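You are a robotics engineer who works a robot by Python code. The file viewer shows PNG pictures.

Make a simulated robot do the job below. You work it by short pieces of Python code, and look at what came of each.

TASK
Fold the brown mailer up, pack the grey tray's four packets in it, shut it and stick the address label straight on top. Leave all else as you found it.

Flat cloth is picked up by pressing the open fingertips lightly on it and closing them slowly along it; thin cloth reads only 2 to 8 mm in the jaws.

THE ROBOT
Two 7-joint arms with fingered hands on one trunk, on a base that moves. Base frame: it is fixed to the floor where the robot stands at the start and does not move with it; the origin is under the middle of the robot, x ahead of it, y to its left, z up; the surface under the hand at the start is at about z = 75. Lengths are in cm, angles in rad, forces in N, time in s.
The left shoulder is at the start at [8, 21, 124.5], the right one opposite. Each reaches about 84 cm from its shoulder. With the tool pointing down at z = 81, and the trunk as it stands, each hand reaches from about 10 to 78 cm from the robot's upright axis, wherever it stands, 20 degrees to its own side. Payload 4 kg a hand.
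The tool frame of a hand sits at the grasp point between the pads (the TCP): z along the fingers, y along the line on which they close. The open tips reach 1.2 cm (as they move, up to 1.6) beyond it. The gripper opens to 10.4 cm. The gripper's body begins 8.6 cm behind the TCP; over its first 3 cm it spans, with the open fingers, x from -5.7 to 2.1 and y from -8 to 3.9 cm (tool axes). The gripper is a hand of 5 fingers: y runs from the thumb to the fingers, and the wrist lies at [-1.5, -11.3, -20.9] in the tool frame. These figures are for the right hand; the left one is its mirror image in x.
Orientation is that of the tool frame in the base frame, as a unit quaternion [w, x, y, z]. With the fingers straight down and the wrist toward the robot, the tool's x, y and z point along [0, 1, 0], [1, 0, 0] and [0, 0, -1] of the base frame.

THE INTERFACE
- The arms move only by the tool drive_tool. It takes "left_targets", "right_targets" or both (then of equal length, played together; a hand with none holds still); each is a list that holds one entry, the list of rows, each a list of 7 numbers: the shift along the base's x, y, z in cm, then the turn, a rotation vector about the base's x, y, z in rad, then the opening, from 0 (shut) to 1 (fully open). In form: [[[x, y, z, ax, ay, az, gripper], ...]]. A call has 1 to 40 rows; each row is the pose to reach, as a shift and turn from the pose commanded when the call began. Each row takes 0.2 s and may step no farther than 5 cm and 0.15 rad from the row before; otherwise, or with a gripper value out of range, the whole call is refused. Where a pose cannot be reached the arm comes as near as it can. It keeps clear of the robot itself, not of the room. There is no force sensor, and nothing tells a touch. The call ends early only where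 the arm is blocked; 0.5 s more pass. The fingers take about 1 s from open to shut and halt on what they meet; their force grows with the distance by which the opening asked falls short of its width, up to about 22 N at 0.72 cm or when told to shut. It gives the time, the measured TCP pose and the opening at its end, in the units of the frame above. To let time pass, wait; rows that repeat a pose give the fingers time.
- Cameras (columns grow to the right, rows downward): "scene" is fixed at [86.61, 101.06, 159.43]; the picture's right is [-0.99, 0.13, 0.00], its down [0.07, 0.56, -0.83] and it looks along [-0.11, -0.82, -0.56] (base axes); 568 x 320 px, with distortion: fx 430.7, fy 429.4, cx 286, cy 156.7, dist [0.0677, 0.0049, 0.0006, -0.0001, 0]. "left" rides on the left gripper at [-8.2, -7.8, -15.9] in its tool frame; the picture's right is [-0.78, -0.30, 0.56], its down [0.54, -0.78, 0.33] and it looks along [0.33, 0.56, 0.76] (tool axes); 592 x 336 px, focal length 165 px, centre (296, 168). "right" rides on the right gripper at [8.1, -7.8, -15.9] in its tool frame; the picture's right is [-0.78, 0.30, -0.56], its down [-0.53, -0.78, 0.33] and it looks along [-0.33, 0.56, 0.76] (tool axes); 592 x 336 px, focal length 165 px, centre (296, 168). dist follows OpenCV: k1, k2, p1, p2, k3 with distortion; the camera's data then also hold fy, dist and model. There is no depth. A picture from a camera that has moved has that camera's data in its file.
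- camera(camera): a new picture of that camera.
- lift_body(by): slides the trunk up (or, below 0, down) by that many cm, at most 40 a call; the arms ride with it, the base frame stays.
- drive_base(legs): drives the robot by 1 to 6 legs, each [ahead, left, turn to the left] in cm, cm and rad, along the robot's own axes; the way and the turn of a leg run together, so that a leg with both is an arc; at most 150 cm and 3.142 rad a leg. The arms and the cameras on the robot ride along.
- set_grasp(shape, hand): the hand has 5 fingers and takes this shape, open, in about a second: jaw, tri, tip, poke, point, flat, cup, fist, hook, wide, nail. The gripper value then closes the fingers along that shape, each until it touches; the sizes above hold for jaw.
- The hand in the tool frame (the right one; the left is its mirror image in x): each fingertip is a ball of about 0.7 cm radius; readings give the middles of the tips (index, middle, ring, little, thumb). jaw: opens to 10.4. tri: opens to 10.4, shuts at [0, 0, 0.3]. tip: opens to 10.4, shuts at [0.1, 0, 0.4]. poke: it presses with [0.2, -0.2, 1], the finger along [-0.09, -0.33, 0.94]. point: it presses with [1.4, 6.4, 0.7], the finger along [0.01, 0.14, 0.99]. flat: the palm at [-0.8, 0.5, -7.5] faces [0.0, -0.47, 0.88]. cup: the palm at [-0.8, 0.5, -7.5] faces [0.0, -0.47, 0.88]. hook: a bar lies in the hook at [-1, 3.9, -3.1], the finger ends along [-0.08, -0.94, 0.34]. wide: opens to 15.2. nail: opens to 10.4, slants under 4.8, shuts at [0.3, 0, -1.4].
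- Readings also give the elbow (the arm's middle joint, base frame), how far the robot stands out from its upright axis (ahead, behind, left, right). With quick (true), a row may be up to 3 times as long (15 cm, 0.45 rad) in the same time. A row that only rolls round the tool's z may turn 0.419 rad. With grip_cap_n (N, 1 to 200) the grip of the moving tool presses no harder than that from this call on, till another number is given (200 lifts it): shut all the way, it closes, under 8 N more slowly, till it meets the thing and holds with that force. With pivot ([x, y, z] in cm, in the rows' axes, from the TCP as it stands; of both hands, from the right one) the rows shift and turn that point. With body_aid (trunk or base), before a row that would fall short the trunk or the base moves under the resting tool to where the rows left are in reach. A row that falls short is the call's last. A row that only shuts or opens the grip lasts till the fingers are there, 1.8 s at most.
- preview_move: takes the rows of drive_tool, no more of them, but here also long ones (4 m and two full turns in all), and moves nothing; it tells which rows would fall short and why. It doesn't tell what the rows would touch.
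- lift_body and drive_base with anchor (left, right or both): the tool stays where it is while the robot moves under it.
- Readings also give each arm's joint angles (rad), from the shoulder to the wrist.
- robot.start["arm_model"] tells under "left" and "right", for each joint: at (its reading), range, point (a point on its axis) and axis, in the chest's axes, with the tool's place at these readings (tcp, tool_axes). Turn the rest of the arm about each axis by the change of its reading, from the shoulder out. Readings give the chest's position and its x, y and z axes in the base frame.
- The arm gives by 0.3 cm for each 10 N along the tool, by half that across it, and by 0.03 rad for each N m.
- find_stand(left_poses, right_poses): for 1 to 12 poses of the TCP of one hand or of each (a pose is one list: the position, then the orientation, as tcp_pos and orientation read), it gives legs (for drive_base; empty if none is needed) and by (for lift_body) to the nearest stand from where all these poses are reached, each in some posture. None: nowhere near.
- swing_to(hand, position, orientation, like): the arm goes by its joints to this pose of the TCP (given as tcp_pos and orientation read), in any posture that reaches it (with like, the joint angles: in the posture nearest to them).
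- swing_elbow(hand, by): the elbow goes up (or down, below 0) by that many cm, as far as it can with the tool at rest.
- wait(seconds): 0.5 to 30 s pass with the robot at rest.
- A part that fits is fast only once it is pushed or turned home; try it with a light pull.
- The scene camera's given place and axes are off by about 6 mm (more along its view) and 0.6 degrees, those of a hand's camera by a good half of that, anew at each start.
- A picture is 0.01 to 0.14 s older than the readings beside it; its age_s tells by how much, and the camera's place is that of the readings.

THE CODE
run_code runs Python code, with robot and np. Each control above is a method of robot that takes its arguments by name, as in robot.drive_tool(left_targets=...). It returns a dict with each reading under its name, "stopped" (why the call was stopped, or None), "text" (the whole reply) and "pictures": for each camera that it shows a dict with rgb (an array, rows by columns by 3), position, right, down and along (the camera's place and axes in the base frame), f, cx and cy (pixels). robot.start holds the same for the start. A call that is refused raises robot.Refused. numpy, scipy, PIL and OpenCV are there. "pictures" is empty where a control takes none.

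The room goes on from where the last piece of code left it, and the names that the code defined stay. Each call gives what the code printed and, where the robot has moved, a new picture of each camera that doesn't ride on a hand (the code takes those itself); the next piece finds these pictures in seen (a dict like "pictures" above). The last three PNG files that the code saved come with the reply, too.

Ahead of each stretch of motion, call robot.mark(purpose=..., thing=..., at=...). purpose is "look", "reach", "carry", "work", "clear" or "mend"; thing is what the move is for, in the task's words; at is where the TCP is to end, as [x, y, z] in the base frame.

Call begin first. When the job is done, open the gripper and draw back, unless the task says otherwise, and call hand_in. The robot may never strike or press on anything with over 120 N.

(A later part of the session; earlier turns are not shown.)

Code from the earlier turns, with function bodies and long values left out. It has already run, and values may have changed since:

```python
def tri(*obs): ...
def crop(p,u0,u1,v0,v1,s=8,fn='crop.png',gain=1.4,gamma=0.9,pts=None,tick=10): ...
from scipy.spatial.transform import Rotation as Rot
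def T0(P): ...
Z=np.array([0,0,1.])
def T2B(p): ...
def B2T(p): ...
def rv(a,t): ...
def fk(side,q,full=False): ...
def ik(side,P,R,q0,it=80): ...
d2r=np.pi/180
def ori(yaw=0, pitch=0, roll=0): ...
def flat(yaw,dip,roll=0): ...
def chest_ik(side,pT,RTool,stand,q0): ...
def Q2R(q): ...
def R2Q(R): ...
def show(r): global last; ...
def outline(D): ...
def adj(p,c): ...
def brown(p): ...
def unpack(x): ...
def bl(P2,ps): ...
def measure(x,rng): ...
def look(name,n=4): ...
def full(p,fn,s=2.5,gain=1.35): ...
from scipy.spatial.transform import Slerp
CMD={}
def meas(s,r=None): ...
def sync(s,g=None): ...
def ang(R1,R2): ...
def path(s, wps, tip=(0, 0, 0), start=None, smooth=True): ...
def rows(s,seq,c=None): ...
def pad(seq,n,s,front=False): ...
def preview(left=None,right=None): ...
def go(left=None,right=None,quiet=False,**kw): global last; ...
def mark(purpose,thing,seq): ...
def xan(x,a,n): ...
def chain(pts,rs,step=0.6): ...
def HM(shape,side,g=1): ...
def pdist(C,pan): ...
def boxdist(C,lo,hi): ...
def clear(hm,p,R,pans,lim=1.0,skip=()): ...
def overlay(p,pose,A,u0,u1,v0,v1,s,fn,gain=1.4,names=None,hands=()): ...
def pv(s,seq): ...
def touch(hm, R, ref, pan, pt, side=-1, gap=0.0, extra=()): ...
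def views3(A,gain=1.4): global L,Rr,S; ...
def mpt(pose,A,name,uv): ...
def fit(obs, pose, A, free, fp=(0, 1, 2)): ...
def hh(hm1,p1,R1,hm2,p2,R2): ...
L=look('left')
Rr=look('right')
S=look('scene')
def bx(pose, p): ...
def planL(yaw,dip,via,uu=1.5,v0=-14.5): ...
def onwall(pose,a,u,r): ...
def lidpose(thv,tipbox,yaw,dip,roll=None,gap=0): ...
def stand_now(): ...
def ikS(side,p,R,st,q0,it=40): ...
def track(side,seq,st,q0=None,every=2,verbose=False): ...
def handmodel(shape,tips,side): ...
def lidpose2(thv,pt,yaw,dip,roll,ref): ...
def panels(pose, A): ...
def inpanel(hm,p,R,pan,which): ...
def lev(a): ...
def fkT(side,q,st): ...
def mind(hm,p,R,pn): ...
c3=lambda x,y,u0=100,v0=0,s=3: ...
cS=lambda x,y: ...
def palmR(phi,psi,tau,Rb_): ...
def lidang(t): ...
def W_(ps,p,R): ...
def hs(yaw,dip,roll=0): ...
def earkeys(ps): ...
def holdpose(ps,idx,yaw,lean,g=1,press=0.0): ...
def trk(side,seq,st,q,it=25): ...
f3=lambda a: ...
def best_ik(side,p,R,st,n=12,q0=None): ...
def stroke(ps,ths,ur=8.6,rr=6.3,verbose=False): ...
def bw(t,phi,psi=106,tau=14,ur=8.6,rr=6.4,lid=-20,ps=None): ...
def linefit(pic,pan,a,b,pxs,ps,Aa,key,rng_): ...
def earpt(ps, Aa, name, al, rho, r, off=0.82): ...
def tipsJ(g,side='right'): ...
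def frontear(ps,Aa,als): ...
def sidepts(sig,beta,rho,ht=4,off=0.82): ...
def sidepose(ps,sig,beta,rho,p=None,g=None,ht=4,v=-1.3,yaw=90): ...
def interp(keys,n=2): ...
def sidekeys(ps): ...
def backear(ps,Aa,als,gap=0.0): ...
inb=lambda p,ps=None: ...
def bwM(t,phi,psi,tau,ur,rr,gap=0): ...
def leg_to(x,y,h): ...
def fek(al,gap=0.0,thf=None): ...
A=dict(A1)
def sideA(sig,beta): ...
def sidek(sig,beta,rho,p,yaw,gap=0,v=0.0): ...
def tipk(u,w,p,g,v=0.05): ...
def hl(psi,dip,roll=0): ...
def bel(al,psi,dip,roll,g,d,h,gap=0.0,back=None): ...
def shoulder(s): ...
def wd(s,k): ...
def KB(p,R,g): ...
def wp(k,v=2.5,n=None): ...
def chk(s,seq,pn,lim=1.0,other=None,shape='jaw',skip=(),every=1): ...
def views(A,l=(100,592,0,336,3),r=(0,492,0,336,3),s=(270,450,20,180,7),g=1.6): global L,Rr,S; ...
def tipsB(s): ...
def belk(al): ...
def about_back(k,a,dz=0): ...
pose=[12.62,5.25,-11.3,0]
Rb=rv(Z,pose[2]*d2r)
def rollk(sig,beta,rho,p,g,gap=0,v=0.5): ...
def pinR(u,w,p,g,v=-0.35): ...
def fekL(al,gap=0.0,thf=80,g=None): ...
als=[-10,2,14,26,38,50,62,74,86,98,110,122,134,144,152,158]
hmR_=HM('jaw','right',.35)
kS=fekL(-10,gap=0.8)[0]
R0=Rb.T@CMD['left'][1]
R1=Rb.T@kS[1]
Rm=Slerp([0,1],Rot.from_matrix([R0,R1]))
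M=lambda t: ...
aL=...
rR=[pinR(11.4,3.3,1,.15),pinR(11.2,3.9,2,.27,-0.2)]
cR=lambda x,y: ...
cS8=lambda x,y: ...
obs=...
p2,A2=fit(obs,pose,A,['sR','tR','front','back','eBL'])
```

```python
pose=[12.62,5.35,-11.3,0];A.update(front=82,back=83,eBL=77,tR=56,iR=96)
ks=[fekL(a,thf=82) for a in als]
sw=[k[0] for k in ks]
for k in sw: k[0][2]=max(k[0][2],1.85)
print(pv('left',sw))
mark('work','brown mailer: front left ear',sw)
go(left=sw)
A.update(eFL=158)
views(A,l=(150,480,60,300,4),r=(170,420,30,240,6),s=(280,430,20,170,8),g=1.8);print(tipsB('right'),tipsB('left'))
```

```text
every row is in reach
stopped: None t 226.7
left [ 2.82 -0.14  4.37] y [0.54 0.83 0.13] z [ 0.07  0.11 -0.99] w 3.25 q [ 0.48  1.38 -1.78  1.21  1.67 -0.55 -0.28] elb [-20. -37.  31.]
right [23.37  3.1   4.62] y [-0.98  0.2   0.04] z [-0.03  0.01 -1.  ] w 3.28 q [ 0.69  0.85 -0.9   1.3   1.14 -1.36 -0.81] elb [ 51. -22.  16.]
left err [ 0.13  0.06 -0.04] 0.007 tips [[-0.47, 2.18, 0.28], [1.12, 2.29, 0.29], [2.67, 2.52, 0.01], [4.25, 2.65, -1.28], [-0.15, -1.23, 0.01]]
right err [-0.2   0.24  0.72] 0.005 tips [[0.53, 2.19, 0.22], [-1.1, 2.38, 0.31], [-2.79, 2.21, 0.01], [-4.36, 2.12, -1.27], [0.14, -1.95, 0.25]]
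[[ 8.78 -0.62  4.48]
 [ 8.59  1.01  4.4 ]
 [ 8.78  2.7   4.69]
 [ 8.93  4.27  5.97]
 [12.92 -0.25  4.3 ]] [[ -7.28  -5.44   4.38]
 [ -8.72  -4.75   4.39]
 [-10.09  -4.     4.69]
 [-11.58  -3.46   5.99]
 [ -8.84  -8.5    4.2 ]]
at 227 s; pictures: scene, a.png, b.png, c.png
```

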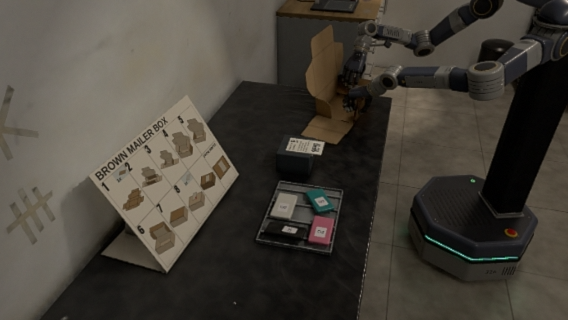

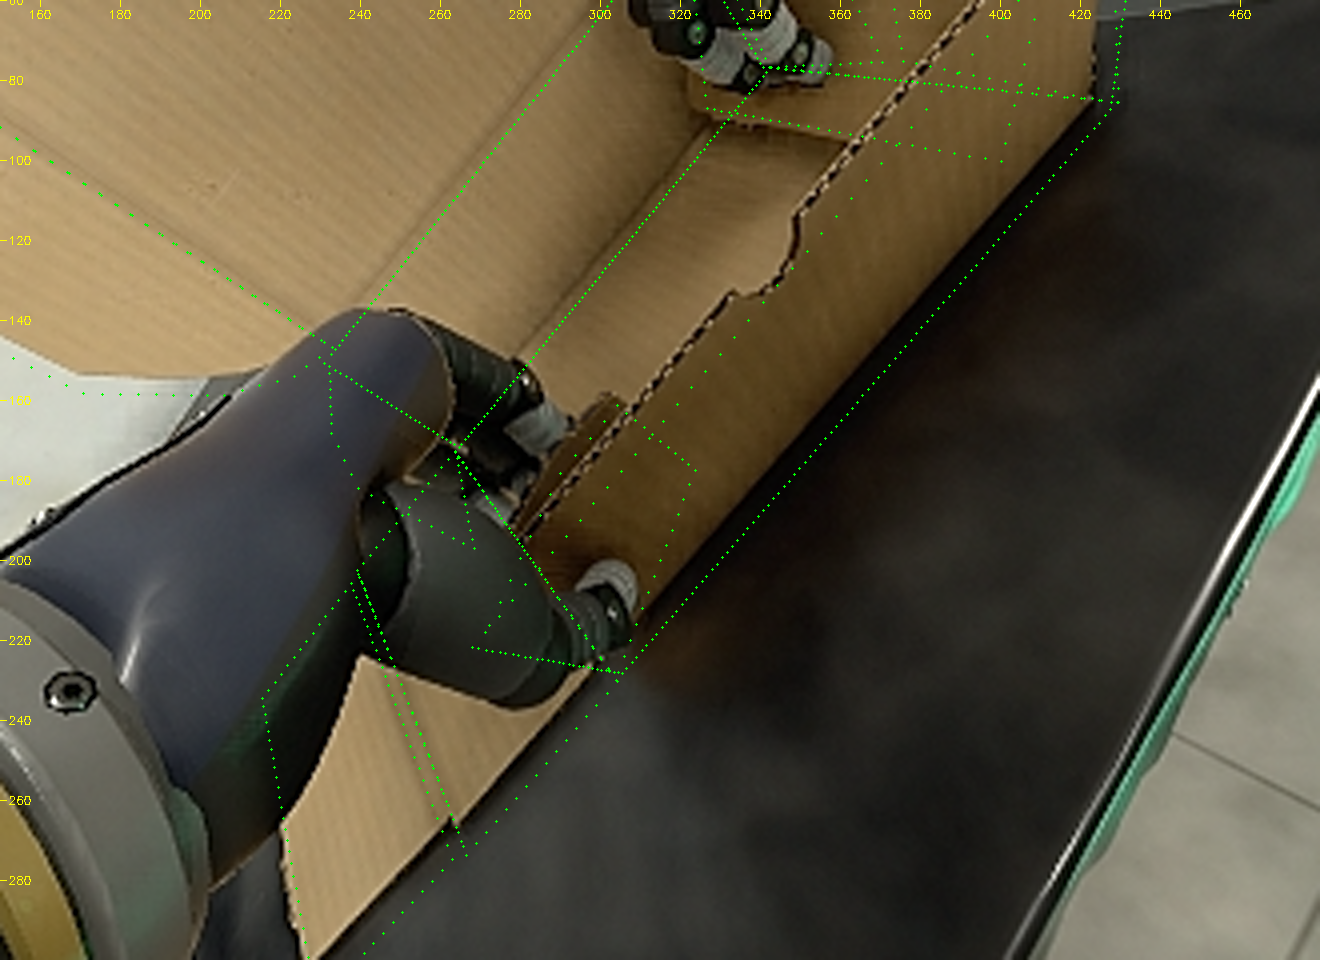

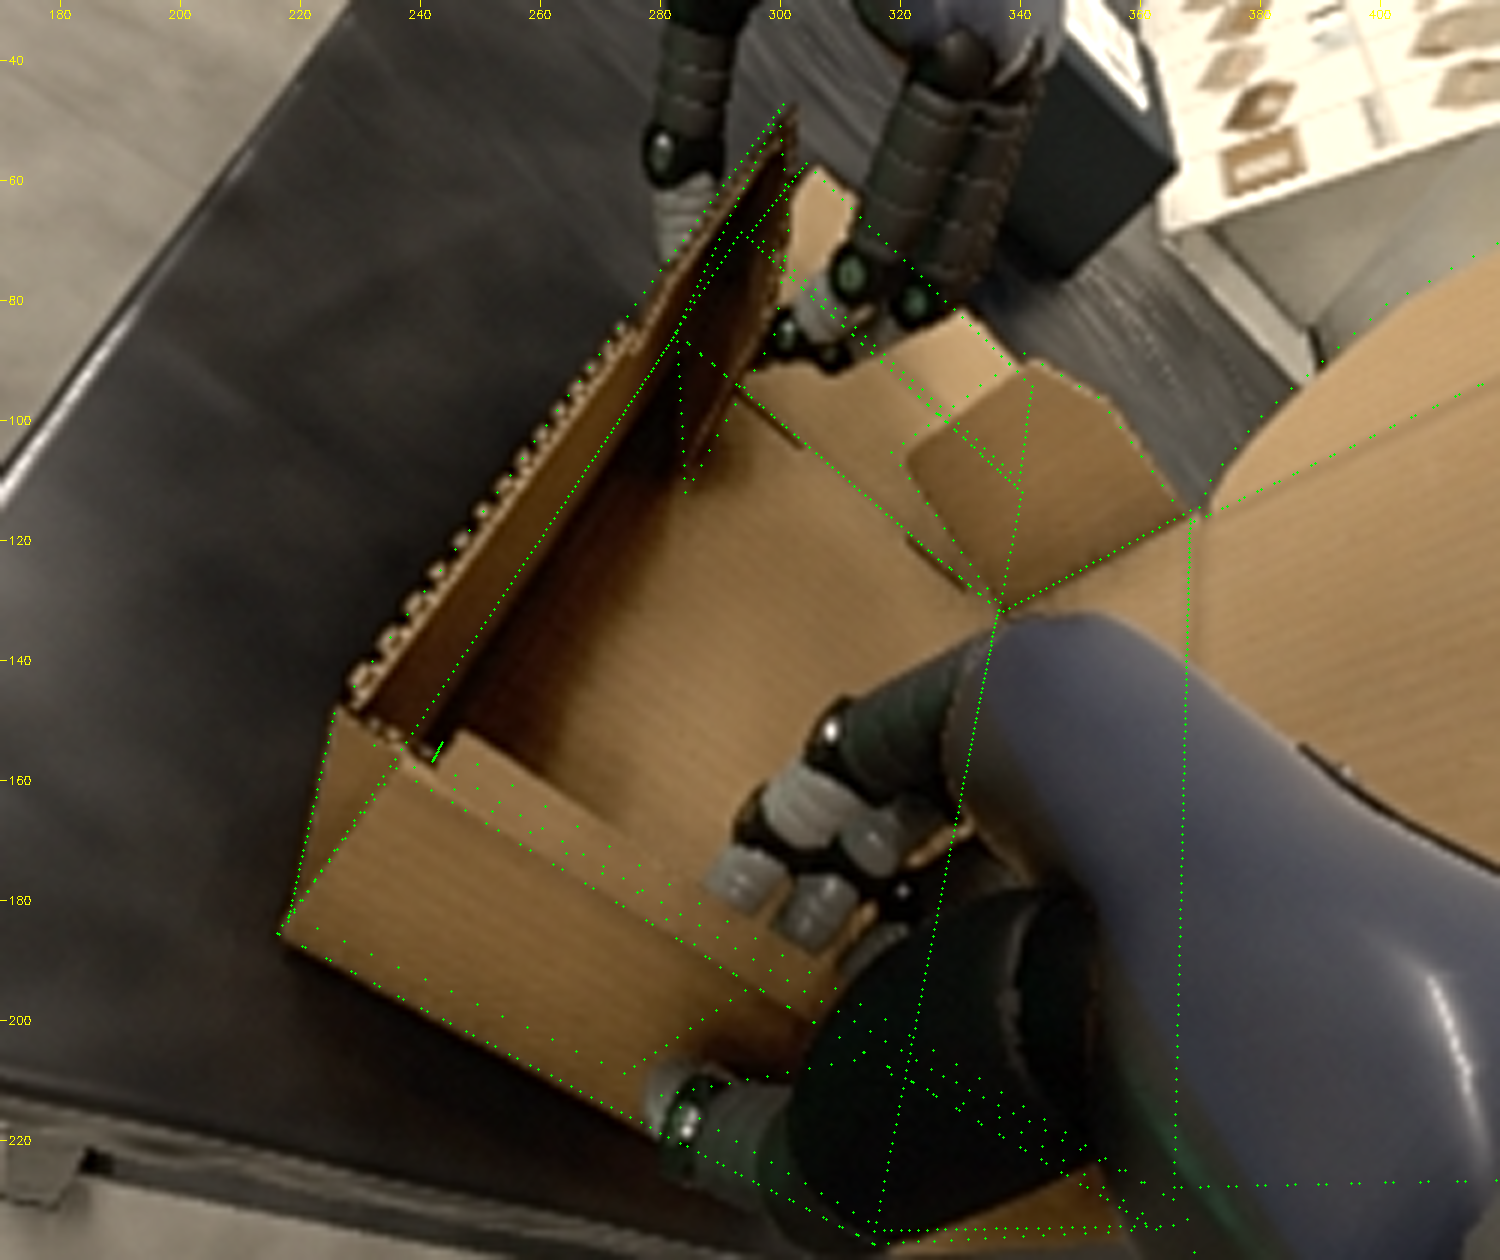

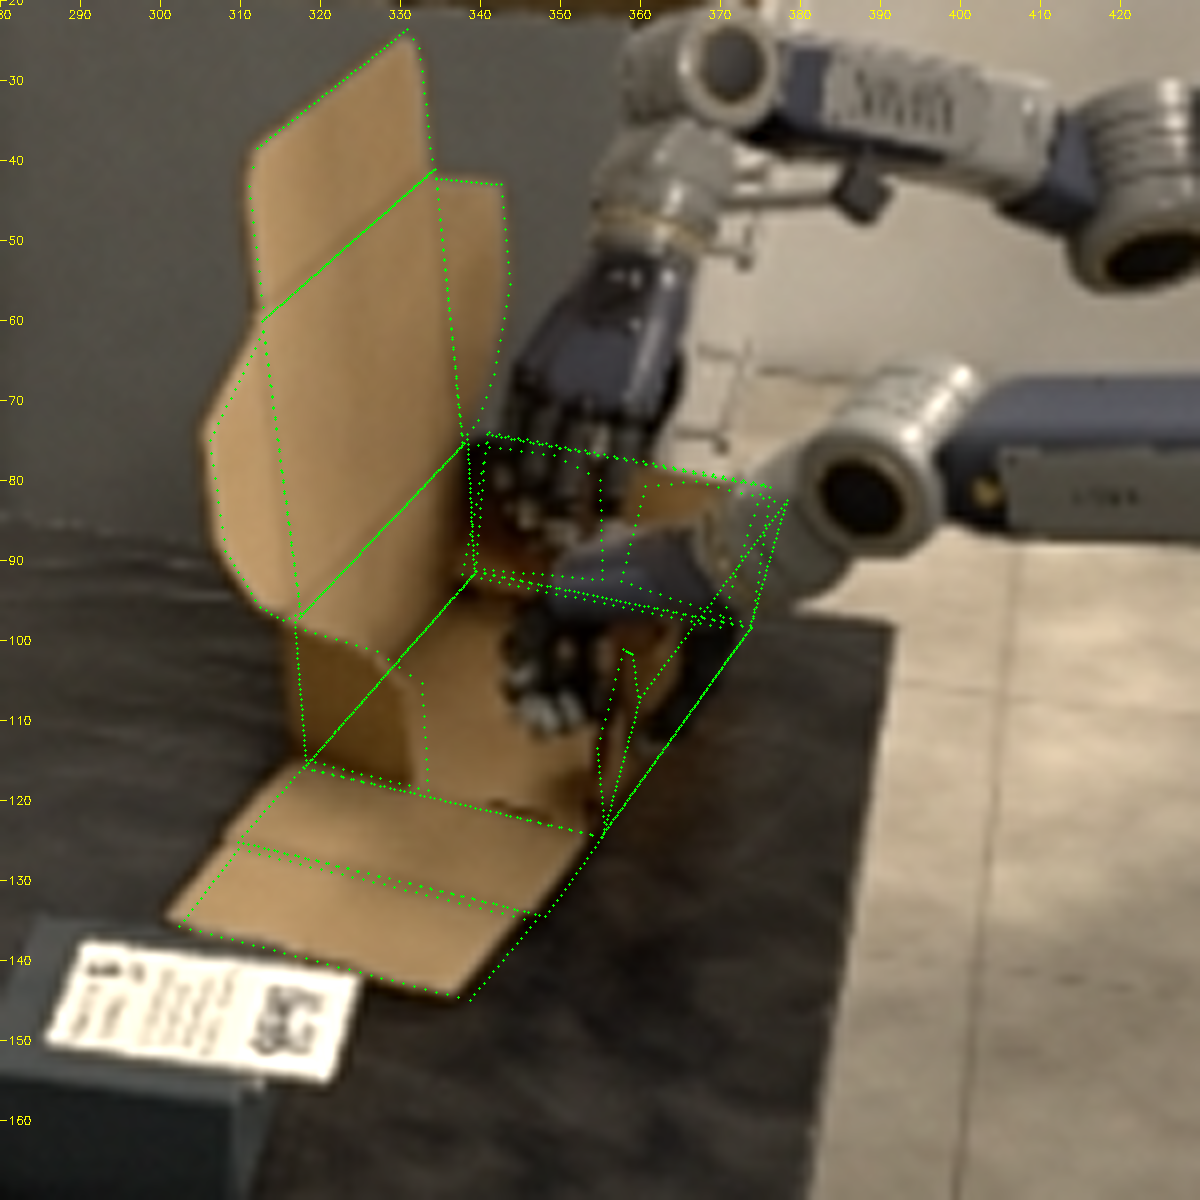

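```python
cL=lambda x,y:(150+x/4,60+y/4);cR=lambda x,y:(170+x/6,30+y/6)
obs=[(Rr,'sR',(12.1,-7.75),cR(283,942)),(Rr,'sR',(20.1,-7.75),cR(408,757)),(Rr,'front',(11.8,-15.43),cR(352,690)),(Rr,'iL',(-28.28,-7.1),cR(818,166)),(Rr,'base',(-11.8,7.7),cR(1010,613)),(Rr,'back',(-11.8,15.45),cR(1198,513)),
(L,'iL',(-28.28,-7.1),cL(312,962)),(L,'sL',(-20.1,-7.75),cL(455,825)),(L,'sR',(12.1,-7.75),cL(1095,100)),
(S,'tuck',(9.9,37.6),cS8(406,42)),(S,'tuck',(-9.9,37.6),cS8(254,163)),(S,'iL',(-28.28,7.1),cS8(166,916)),(S,'iL',(-28.28,-7.1),cS8(460,995))]
p2,A2=fit(obs,pose,A,['sR','front','back'])
pose=list(p2);Rb=rv(Z,pose[2]*d2r)
print(tipsB('right'),tipsB('left'))
def rollg(sig,beta,rho,p,tg=0.1,v=0.9):
    g=0.3
    for i in range(4):
        k,hm,pn=rollk(sig,beta,rho,p,g,v=v);Rp,t,_=pn['sR'];d=-((k[0]+k[1]@tipsJ(g)[4]-t)@Rp)[2]-0.85
        g=float(np.clip(g+(tg-d)/10.4/np.cos(p*d2r),0,1))
    return rollk(sig,beta,rho,p,g,v=v)[0]
op=[rollg(*t) for t in [(89,150,4.6,4),(88.5,142,4.5,8),(88,134,4.4,12,0.2),(88,126,4.3,15,0.4),(88,119,4.3,18,0.6)]]
for k in op:
    tp=np.array([inb(k[0]+k[1]@x) for x in tipsJ(k[2])]);print(inb(k[0]).round(2),round(k[2],2),tp[1].round(2),tp[4].round(2))
```

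```text
pose [ 12.7    5.81 -12.58   0.  ] {'sR': np.float64(89.4), 'front': np.float64(80.7), 'back': np.float64(83.9)} res [ 1.5 -2.   1.7  1.1 -1.3  2.4  1.4  2.5 -0.   2.7  0.7  2.  -1.   3.
 -0.2  2.3  3.2  1.6  1.5 -1.7 -0.5 -1.2 -0.8  0.4 -1.8  0.2]
[[ 8.81 -0.89  4.48]
 [ 8.59  0.74  4.4 ]
 [ 8.74  2.43  4.69]
 [ 8.85  4.    5.97]
 [12.94 -0.43  4.3 ]] [[ -7.14  -6.07   4.38]
 [ -8.59  -5.41   4.39]
 [ -9.98  -4.69   4.69]
 [-11.48  -4.18   5.99]
 [ -8.63  -9.16   4.2 ]]
[10.82 -0.2   4.89] 0.29 [8.57 0.9  4.65] [13.13 -0.2   4.46]
[10.7  -0.2   5.32] 0.33 [8.23 0.9  5.26] [13.17 -0.2   4.7 ]
[10.68 -0.2   5.76] 0.38 [8.   0.9  5.92] [13.32 -0.2   4.93]
[10.71 -0.2   6.21] 0.42 [7.81 0.9  6.57] [13.53 -0.2   5.19]
[10.75 -0.2   6.52] 0.47 [7.65 0.9  7.11] [13.74 -0.2   5.28]
at 227 s; pictures: none, as the robot has not moved
```

```python
def about_front(k,a,dz=0):
    ax=Rb@np.array([-1.,0,0]);c=bx(pose,(0,-7.7,0.125));Rh=rv(ax,a*d2r);return [c+Rh@(k[0]-c)+Z*dz,Rh@k[1],k[2]]
print(inb(CMD['left'][0]))
kP=KB((-8.0,-8.2,4.35),ori(-12,8),0.0)
cl=path('left',[wp(kP,1,4)])
up=[about_front(kP,a,dz) for a,dz in((0,-0.1),(2.5,-0.15),(5,-0.15),(7.5,-0.15),(9,-0.15))]
seq=cl+up
print(pv('left',seq),pv('right',op))
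mark('mend','brown mailer: stand the front wall upright',seq)
go(left=seq,right=op,grip_cap_n=12)
A.update(eFL=176,front=89.5,tR=52,iR=68,sR=88)
views(A,l=(150,480,20,300,4),r=(170,420,60,270,6),s=(280,430,20,170,8),g=1.8);print(tipsB('right'),tipsB('left'))
```

```text
[-8.45715906 -8.0487594   4.40630969]
every row is in reach every row is in reach
stopped: None t 229.9
left [3.23 0.29 4.19] y [ 0.41  0.91 -0.02] z [ 0.02 -0.03 -1.  ] w 1.22 q [ 0.35  1.49 -1.87  1.15  1.63 -0.64  0.04] elb [-18. -34.  35.]
right [23.03  3.59  6.79] y [-0.93  0.21  0.31] z [-0.3   0.07 -0.95] w 4.6 q [ 0.77  0.73 -0.79  1.35  1.29 -1.29 -0.96] elb [ 52. -25.  13.]
left err [-0.03  0.09 -0.04] 0.004 tips [[-0.47, 1.47, 0.41], [1.08, 1.01, 0.31], [2.63, 0.9, 0.01], [4.29, 1.15, -1.25], [-0.04, -0.85, 0.08]]
right err [-0.12  0.32  0.27] 0.003 tips [[0.66, 2.95, 0.45], [-1.07, 3.15, 0.32], [-2.8, 2.74, 0.13], [-4.32, 2.75, -1.26], [0.09, -3.05, 0.34]]
[[ 7.620e+00 -5.700e-01  7.270e+00]
 [ 7.470e+00  1.150e+00  7.460e+00]
 [ 7.920e+00  2.880e+00  7.510e+00]
 [ 8.340e+00  4.400e+00  8.840e+00]
 [ 1.336e+01 -1.000e-02  5.530e+00]] [[ -7.28  -6.11   3.77]
 [ -8.89  -6.25   3.83]
 [-10.44  -6.03   4.08]
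 [-12.05  -5.42   5.28]
 [ -8.18  -8.29   4.13]]
at 230 s; pictures: scene, a.png, b.png, c.png
```

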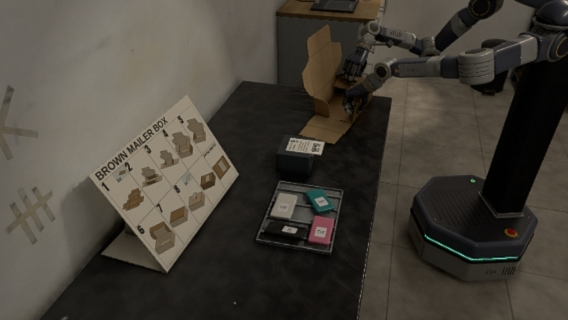

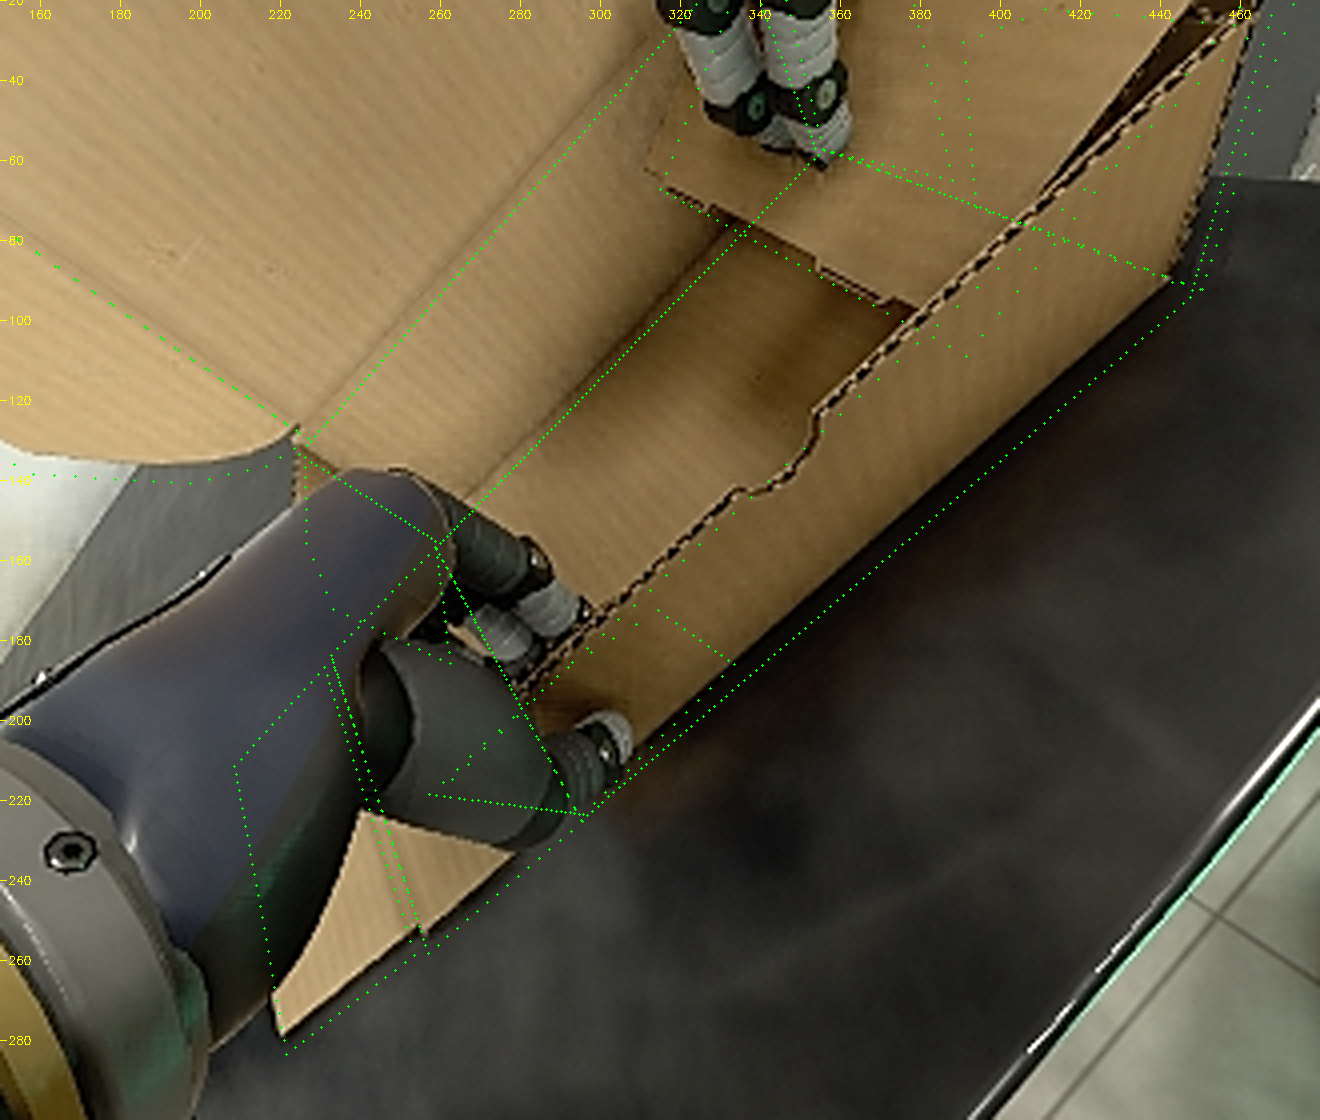

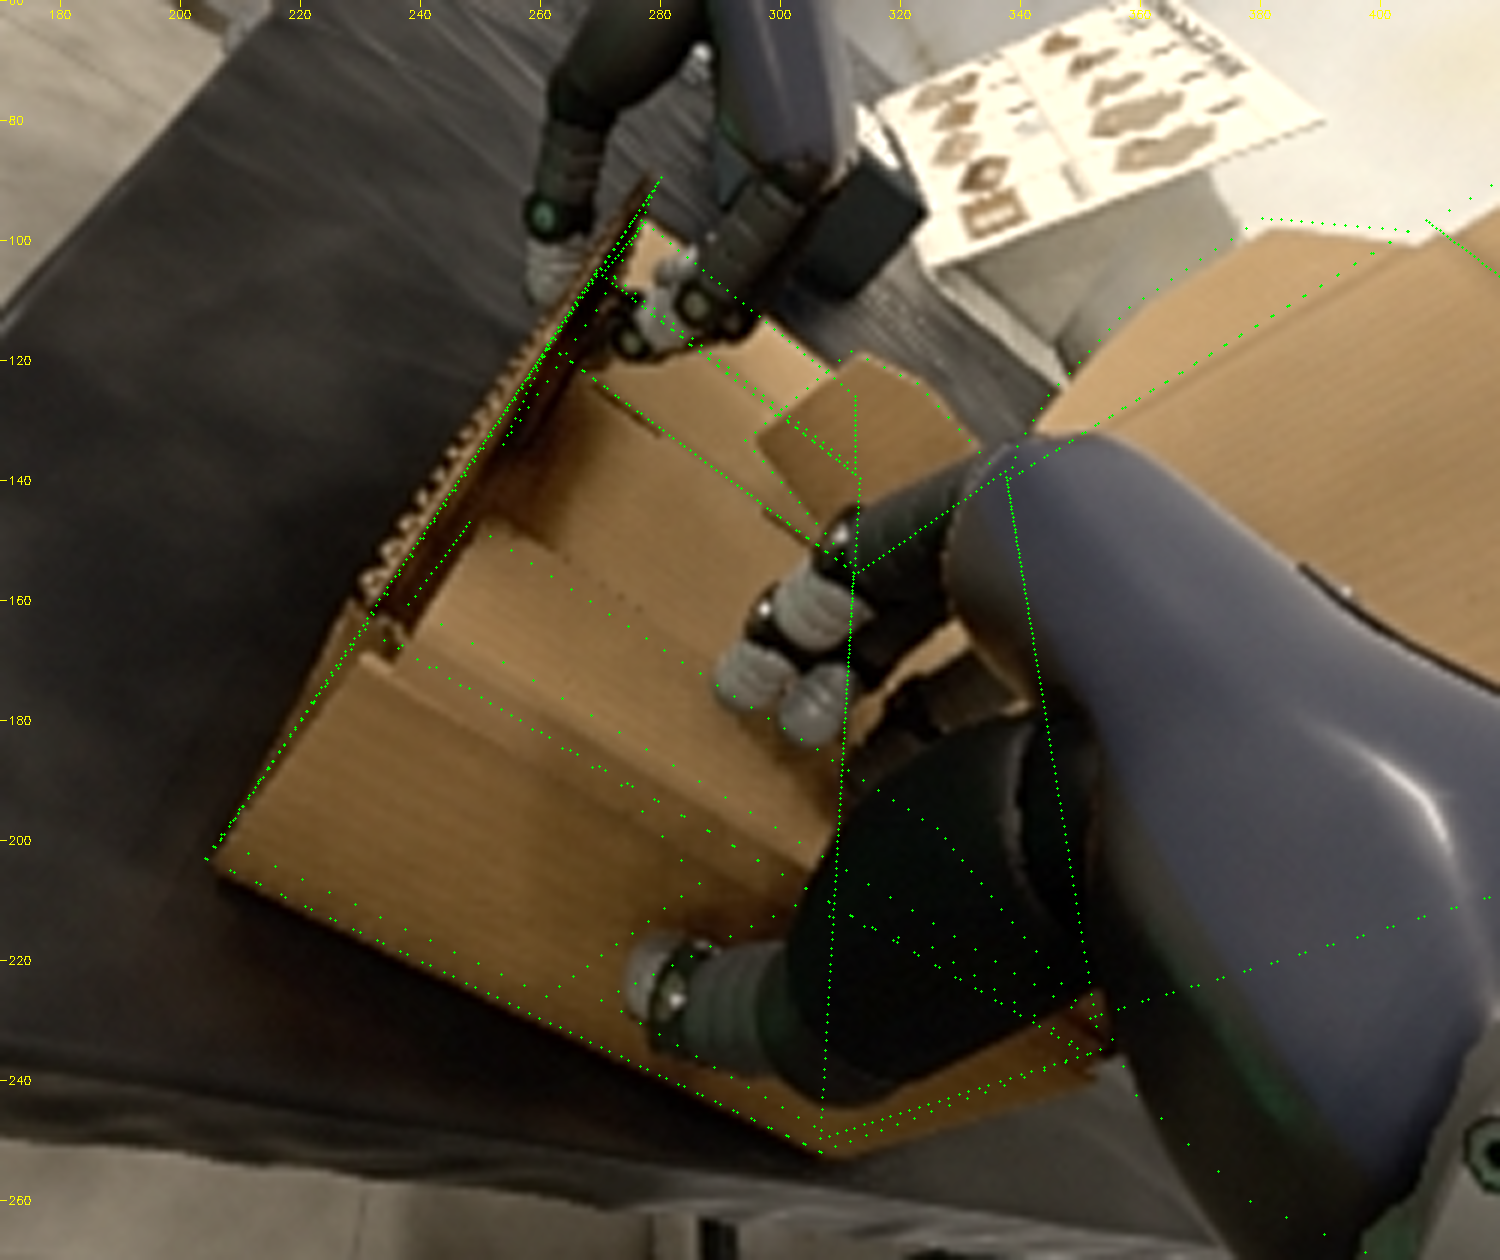

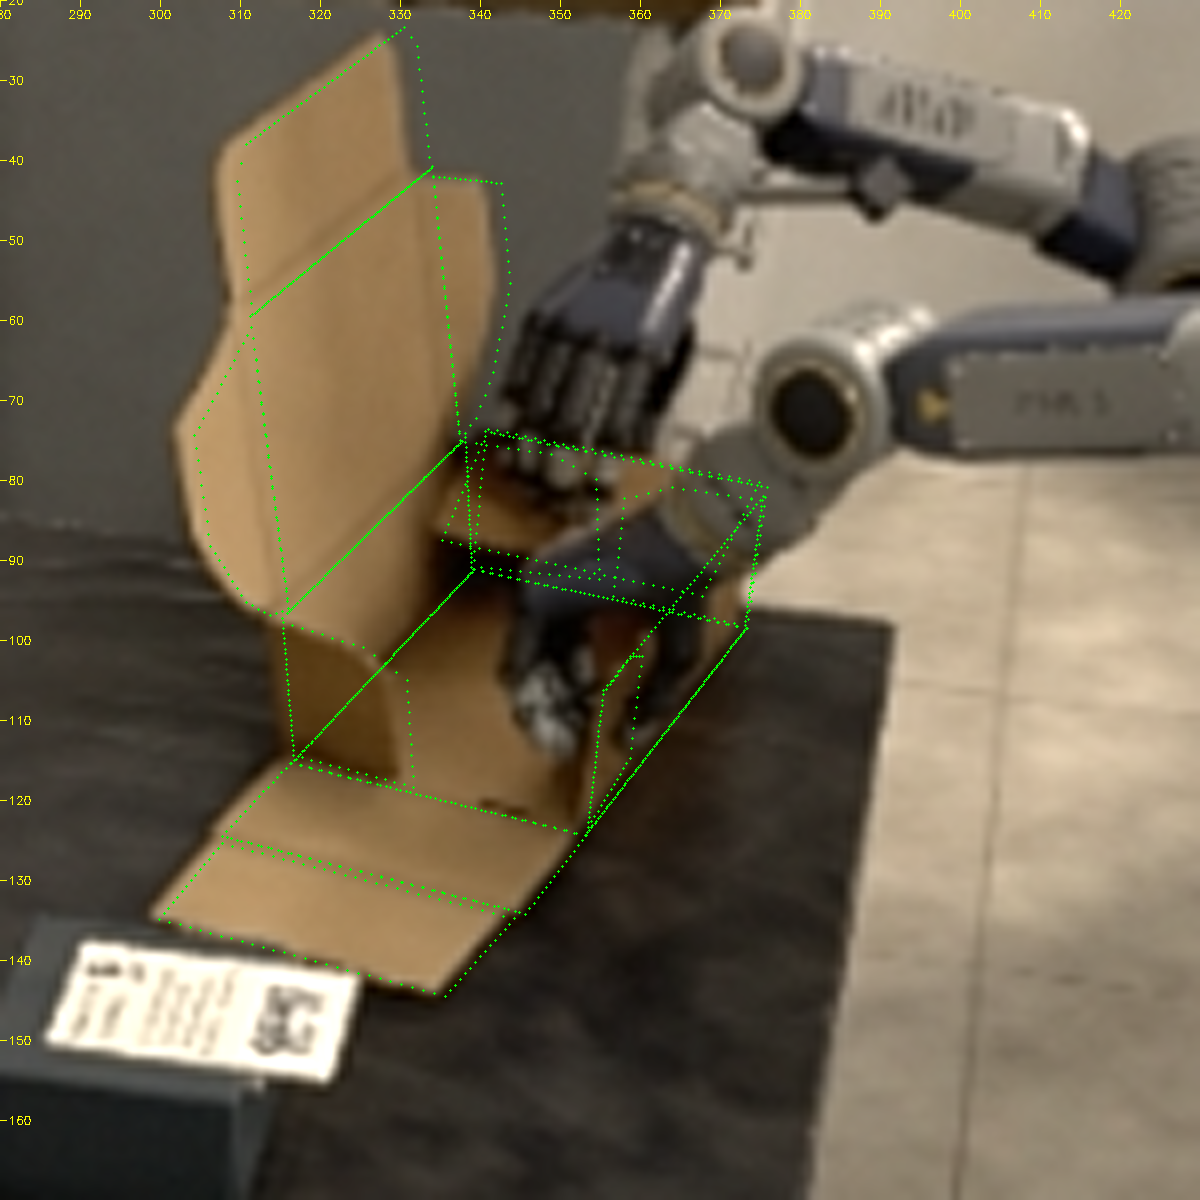

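```python
cL=lambda x,y:(150+x/4,20+y/4);cR=lambda x,y:(170+x/6,60+y/6)
obs=[(Rr,'sR',(12.1,-7.75),cR(213,868)),(Rr,'sR',(20.1,-7.75),cR(362,658)),(Rr,'front',(11.8,-15.43),cR(362,590)),(Rr,'iL',(-28.28,-7.1),cR(646,220)),(Rr,'sR',(12.1,7.75),cR(830,1160)),(Rr,'iR',(28.28,-7.1),cR(485,515)),
(L,'iL',(-28.28,-7.1),cL(282,1035)),(L,'sL',(-20.1,-7.75),cL(422,930)),(L,'sR',(12.1,-7.75),cL(1173,277)),(L,'front',(11.8,-15.43),cL(1245,18)),(L,'iR',(28.28,7.1),cL(645,172)),(L,'back',(-11.8,15.45),cL(292,440)),
(S,'tuck',(9.9,37.6),cS8(382,42)),(S,'tuck',(-9.9,37.6),cS8(222,160)),(S,'iL',(-28.28,7.1),cS8(152,912)),(S,'iL',(-28.28,-7.1),cS8(440,992))]
p2,A2=fit(obs,pose,A,['sR','front','back','iR'])
# wall angle from the right camera alone (it is nearest to that corner)
_=fit([o for o in obs if o[0] is Rr],p2,A2,['sR','front','iR'],fp=(0,1))
_=fit([o for o in obs if o[0] is L],p2,A2,['front','iR','back'])
```

```text
pose [ 12.71   6.26 -13.12   0.  ] {'sR': np.float64(84.3), 'front': np.float64(87.6), 'back': np.float64(81.3), 'iR': np.float64(66.6)} res [ 2.1 -1.4  2.2  0.   3.4  3.4  1.9  1.8  0.3 -0.6  2.   0.5 -0.3  0.8
 -0.5  2.4  3.   3.3  3.6  1.2  1.7 -0.9  1.1  1.2  0.6 -1.8 -1.1 -1.1
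 -0.8  0.5 -1.3  0.3]
pose [ 12.74   6.07 -13.12   0.  ] {'sR': np.float64(84.0), 'front': np.float64(86.0), 'iR': np.float64(67.0)} res [ 0.3 -1.6 -0.3 -0.2 -0.9  1.7  1.4  1.5 -0.7 -0.5  0.4  0.3]
pose [ 12.82   6.65 -12.47   0.  ] {'front': np.float64(86.2), 'iR': np.float64(67.9), 'back': np.float64(79.0)} res [ 0.  -0.1 -0.3  0.9 -0.9  0.7  0.1 -0.5  0.6 -1.   0.4 -0. ]
at 230 s; pictures: none, as the robot has not moved
```

```python
pose=[12.73,6.2,-13.0,0];Rb=rv(Z,pose[2]*d2r);A.update(front=86,back=81,sR=84.5,tR=52,iR=67,eBL=76)
k0=list(CMD['left']);print(inb(k0[0]),tipsB('left')[4])
up=[about_front(k0,a,dz) for a,dz in((0.5,-0.3),(2.5,-0.35),(4.2,-0.35))]
kU=up[-1];yv=kU[1][:,1]
rel=[[kU[0]+Z*dz+yv*(g*10.4-1.0)/2,kU[1],g] for g,dz in((0.14,0.3),(0.3,0.35),(0.5,0.35),(0.68,0.5))]
def earpin(al,psi,dip,g,d=3.9,h=4.7,back=81):
    pn=panels(pose,{**A,'back':back,'eBL':al,'front':88,'eFL':95});Rp,t,_=pn['eBL']
    return [Rp@np.array([-11.8-d,7.7+h,0])+t,Rb@hl(psi,dip),g],pn
kG,pn=earpin(84,84,58,.42)
R0=Rb.T@kU[1];R1=Rb.T@kG[1];Rm=Slerp([0,1],Rot.from_matrix([R0,R1]));print(ang(R0,R1),inb(kG[0]))
M=lambda t:Rm(t).as_matrix()
tr=path('left',[wp(KB((-7.6,-4.9,8.5),M(0.03),.7),2.2),wp(KB((-9,-3.5,12),M(0.3),.6),2.5),wp(KB((-11.5,0.5,12),M(0.8),.48),2.5),wp(KB((-12.3,2.6,8.6),M(1),.44),2.2),wp(kG,1.8)],start=rel[-1])
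pn=panels(pose,{**A,'front':88,'eFL':95})
chk('left',rel[2:]+tr,pn,1.3,(HM('jaw','right',.47),*meas('right')))
print(pv('left',up+rel+tr))
kP,pn=earpin(90,87,58,0.0);k2=about_back(kP,8)
for e in(85,100):print(clear(HM('jaw','left',0.05),k2[0],k2[1],panels(pose,{**A,'front':88,'eFL':e,'back':89,'eBL':90}),1.5))
```

```text
[-7.88331565 -7.97779587  4.22620047] [-8.06 -8.74  4.13]
1.7477993401724767 [-12.20766101   4.60435903   5.24888745]
0 [-7.5 -5.6  4.1] wd 51.3 ['front-thumb -0.4', 'eFL-little -0.7'] palm/middle 11.2
1 [-7.3 -4.7  4.1] wd 52.1 ['front-thumb -0.7', 'eFL-little 0.3'] palm/middle 10.8
2 [-7.4 -4.8  6.6] wd 51.3 ['front-thumb 0.1', 'eFL-little 0.9'] index/middle 10.8
3 [-7.6 -4.9  8.5] wd 50.8 ['front-thumb 0.7'] index/middle 11.0
4 [-7.9 -4.8  9.9] wd 49.7 [] index/middle 12.0
5 [-8.3 -4.3 11.1] wd 48.9 [] index/middle 13.0
6 [-8.8 -3.8 11.9] wd 48.3 [] index/middle 13.9
7 [-9.2 -3.3 12. ] wd 47.9 [] thumb/middle 14.6
8 [-9.6 -2.8 12. ] wd 47.6 [] thumb/middle 14.3
9 [-10.   -2.2  12. ] wd 47.4 [] thumb/middle 13.9
10 [-10.4  -1.6  12. ] wd 47.5 [] thumb/middle 13.7
11 [-10.7  -1.   12. ] wd 47.8 [] thumb/middle 13.5
12 [-11.1  -0.3  12. ] wd 48.2 [] thumb/middle 13.4
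13 [-11.4   0.4  12. ] wd 48.9 [] thumb/middle 13.4
14 [-11.8   1.1  11.4] wd 49.9 [] thumb/middle 13.6
15 [-12.1   1.9   9.9] wd 51.3 [] thumb/middle 13.8
16 [-12.3   2.8   8.3] wd 52.9 ['eBL-middle 1.1'] wrist/index 12.9
17 [-12.4   3.7   6.8] wd 54.1 ['eBL-ring 1.2'] wrist/index 11.8
18 [-12.2   4.6   5.2] wd 55.3 [] wrist/index 10.5
every row is in reach
['eFL-little 0.1', 'eBL-index 0.1']
['eFL-palm 0.5', 'eBL-index 0.1']
at 230 s; pictures: scene
```

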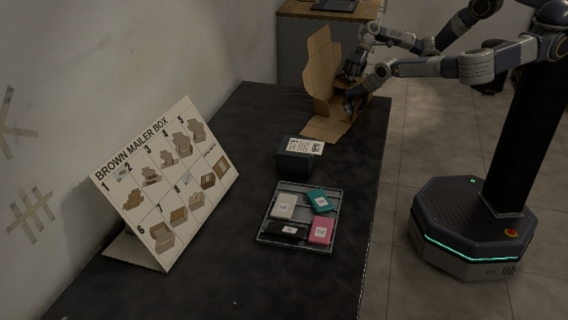

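```python
rel=[[kU[0]+Z*dz+yv*(g*5.2-b),kU[1],g] for g,dz,b in((0.14,0.3,0.45),(0.3,0.35,0.7),(0.5,0.4,1.0),(0.68,0.8,1.4))]
kG,pn=earpin(84,84,62,.42,d=3.7,h=5.0)
R0=Rb.T@kU[1];R1=Rb.T@kG[1];Rm=Slerp([0,1],Rot.from_matrix([R0,R1]))
tr=path('left',[wp(KB((-7.7,-5.6,8.8),M(0.03),.7),2.4),wp(KB((-9,-3.8,11.8),M(0.3),.6),2.5),wp(KB((-11.5,0.8,11.5),M(0.8),.48),2.5),wp(KB((-12.5,3.1,8.5),M(1),.44),2.2),wp(kG,1.8)],start=rel[-1])
pn=panels(pose,{**A,'front':88,'eFL':95})
for i,k in enumerate(rel[1:]+tr):
    c=clear(HM('jaw','left',k[2]),k[0],k[1],pn,1.0)
    if c:print(i,c)
seq=up+rel+tr
print(pv('left',seq))
mark('mend','brown mailer: stand the front wall upright',up)
go(left=up,quiet=True)
print('err',(meas('left')[0]-CMD['left'][0]).round(2))
mark('reach','brown mailer: left back ear, to hold the back wall upright',tr)
go(left=rel+tr)
A.update(eFL=95,front=87.5)
views(A,l=(120,450,60,300,4),r=(170,420,60,270,6),s=(280,430,20,170,8),g=1.8);print(tipsB('right'),tipsB('left'))
```

```text
0 ['front-thumb 0.2', 'eFL-little -0.8']
1 ['front-thumb 0.1', 'eFL-little -0.7']
2 ['front-thumb 0.2', 'eFL-little -0.5']
3 ['front-thumb 1.0', 'eFL-ring 0.9']
every row is in reach
err [-0.02  0.19  0.09]
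stopped: None t 235.5
left [ 1.96 13.91  5.4 ] y [-0.95  0.33 -0.  ] z [ 0.16  0.44 -0.88] w 4.27 q [-0.21  1.45 -2.02  0.53  1.07 -0.97  2.16] elb [ -3. -26.  34.]
right [23.19  3.35  6.67] y [-0.93  0.21  0.31] z [-0.3   0.07 -0.95] w 4.65 q [ 0.78  0.72 -0.79  1.35  1.29 -1.29 -0.97] elb [ 51. -25.  13.]
left err [ 0.01  0.24 -0.11] 0.005 tips [[-0.54, 2.85, 0.35], [1.02, 2.79, 0.45], [2.72, 2.95, 0.17], [4.22, 3.26, -1.16], [-0.01, -2.92, 0.27]]
right err [0.04 0.08 0.15] 0.002 tips [[0.66, 3.05, 0.33], [-1.15, 3.27, 0.39], [-2.79, 2.57, 0.06], [-4.32, 2.75, -1.26], [0.09, -3.05, 0.34]]
[[ 7.83 -1.1   7.29]
 [ 7.59  0.7   7.3 ]
 [ 8.35  2.35  7.4 ]
 [ 8.57  3.88  8.71]
 [13.63 -0.5   5.41]] [[-14.99   6.02   5.33]
 [-15.07   4.69   4.52]
 [-15.4    3.08   3.97]
 [-15.92   1.18   4.45]
 [ -9.31   4.91   5.18]]
at 235 s; pictures: scene, a.png, b.png, c.png
```

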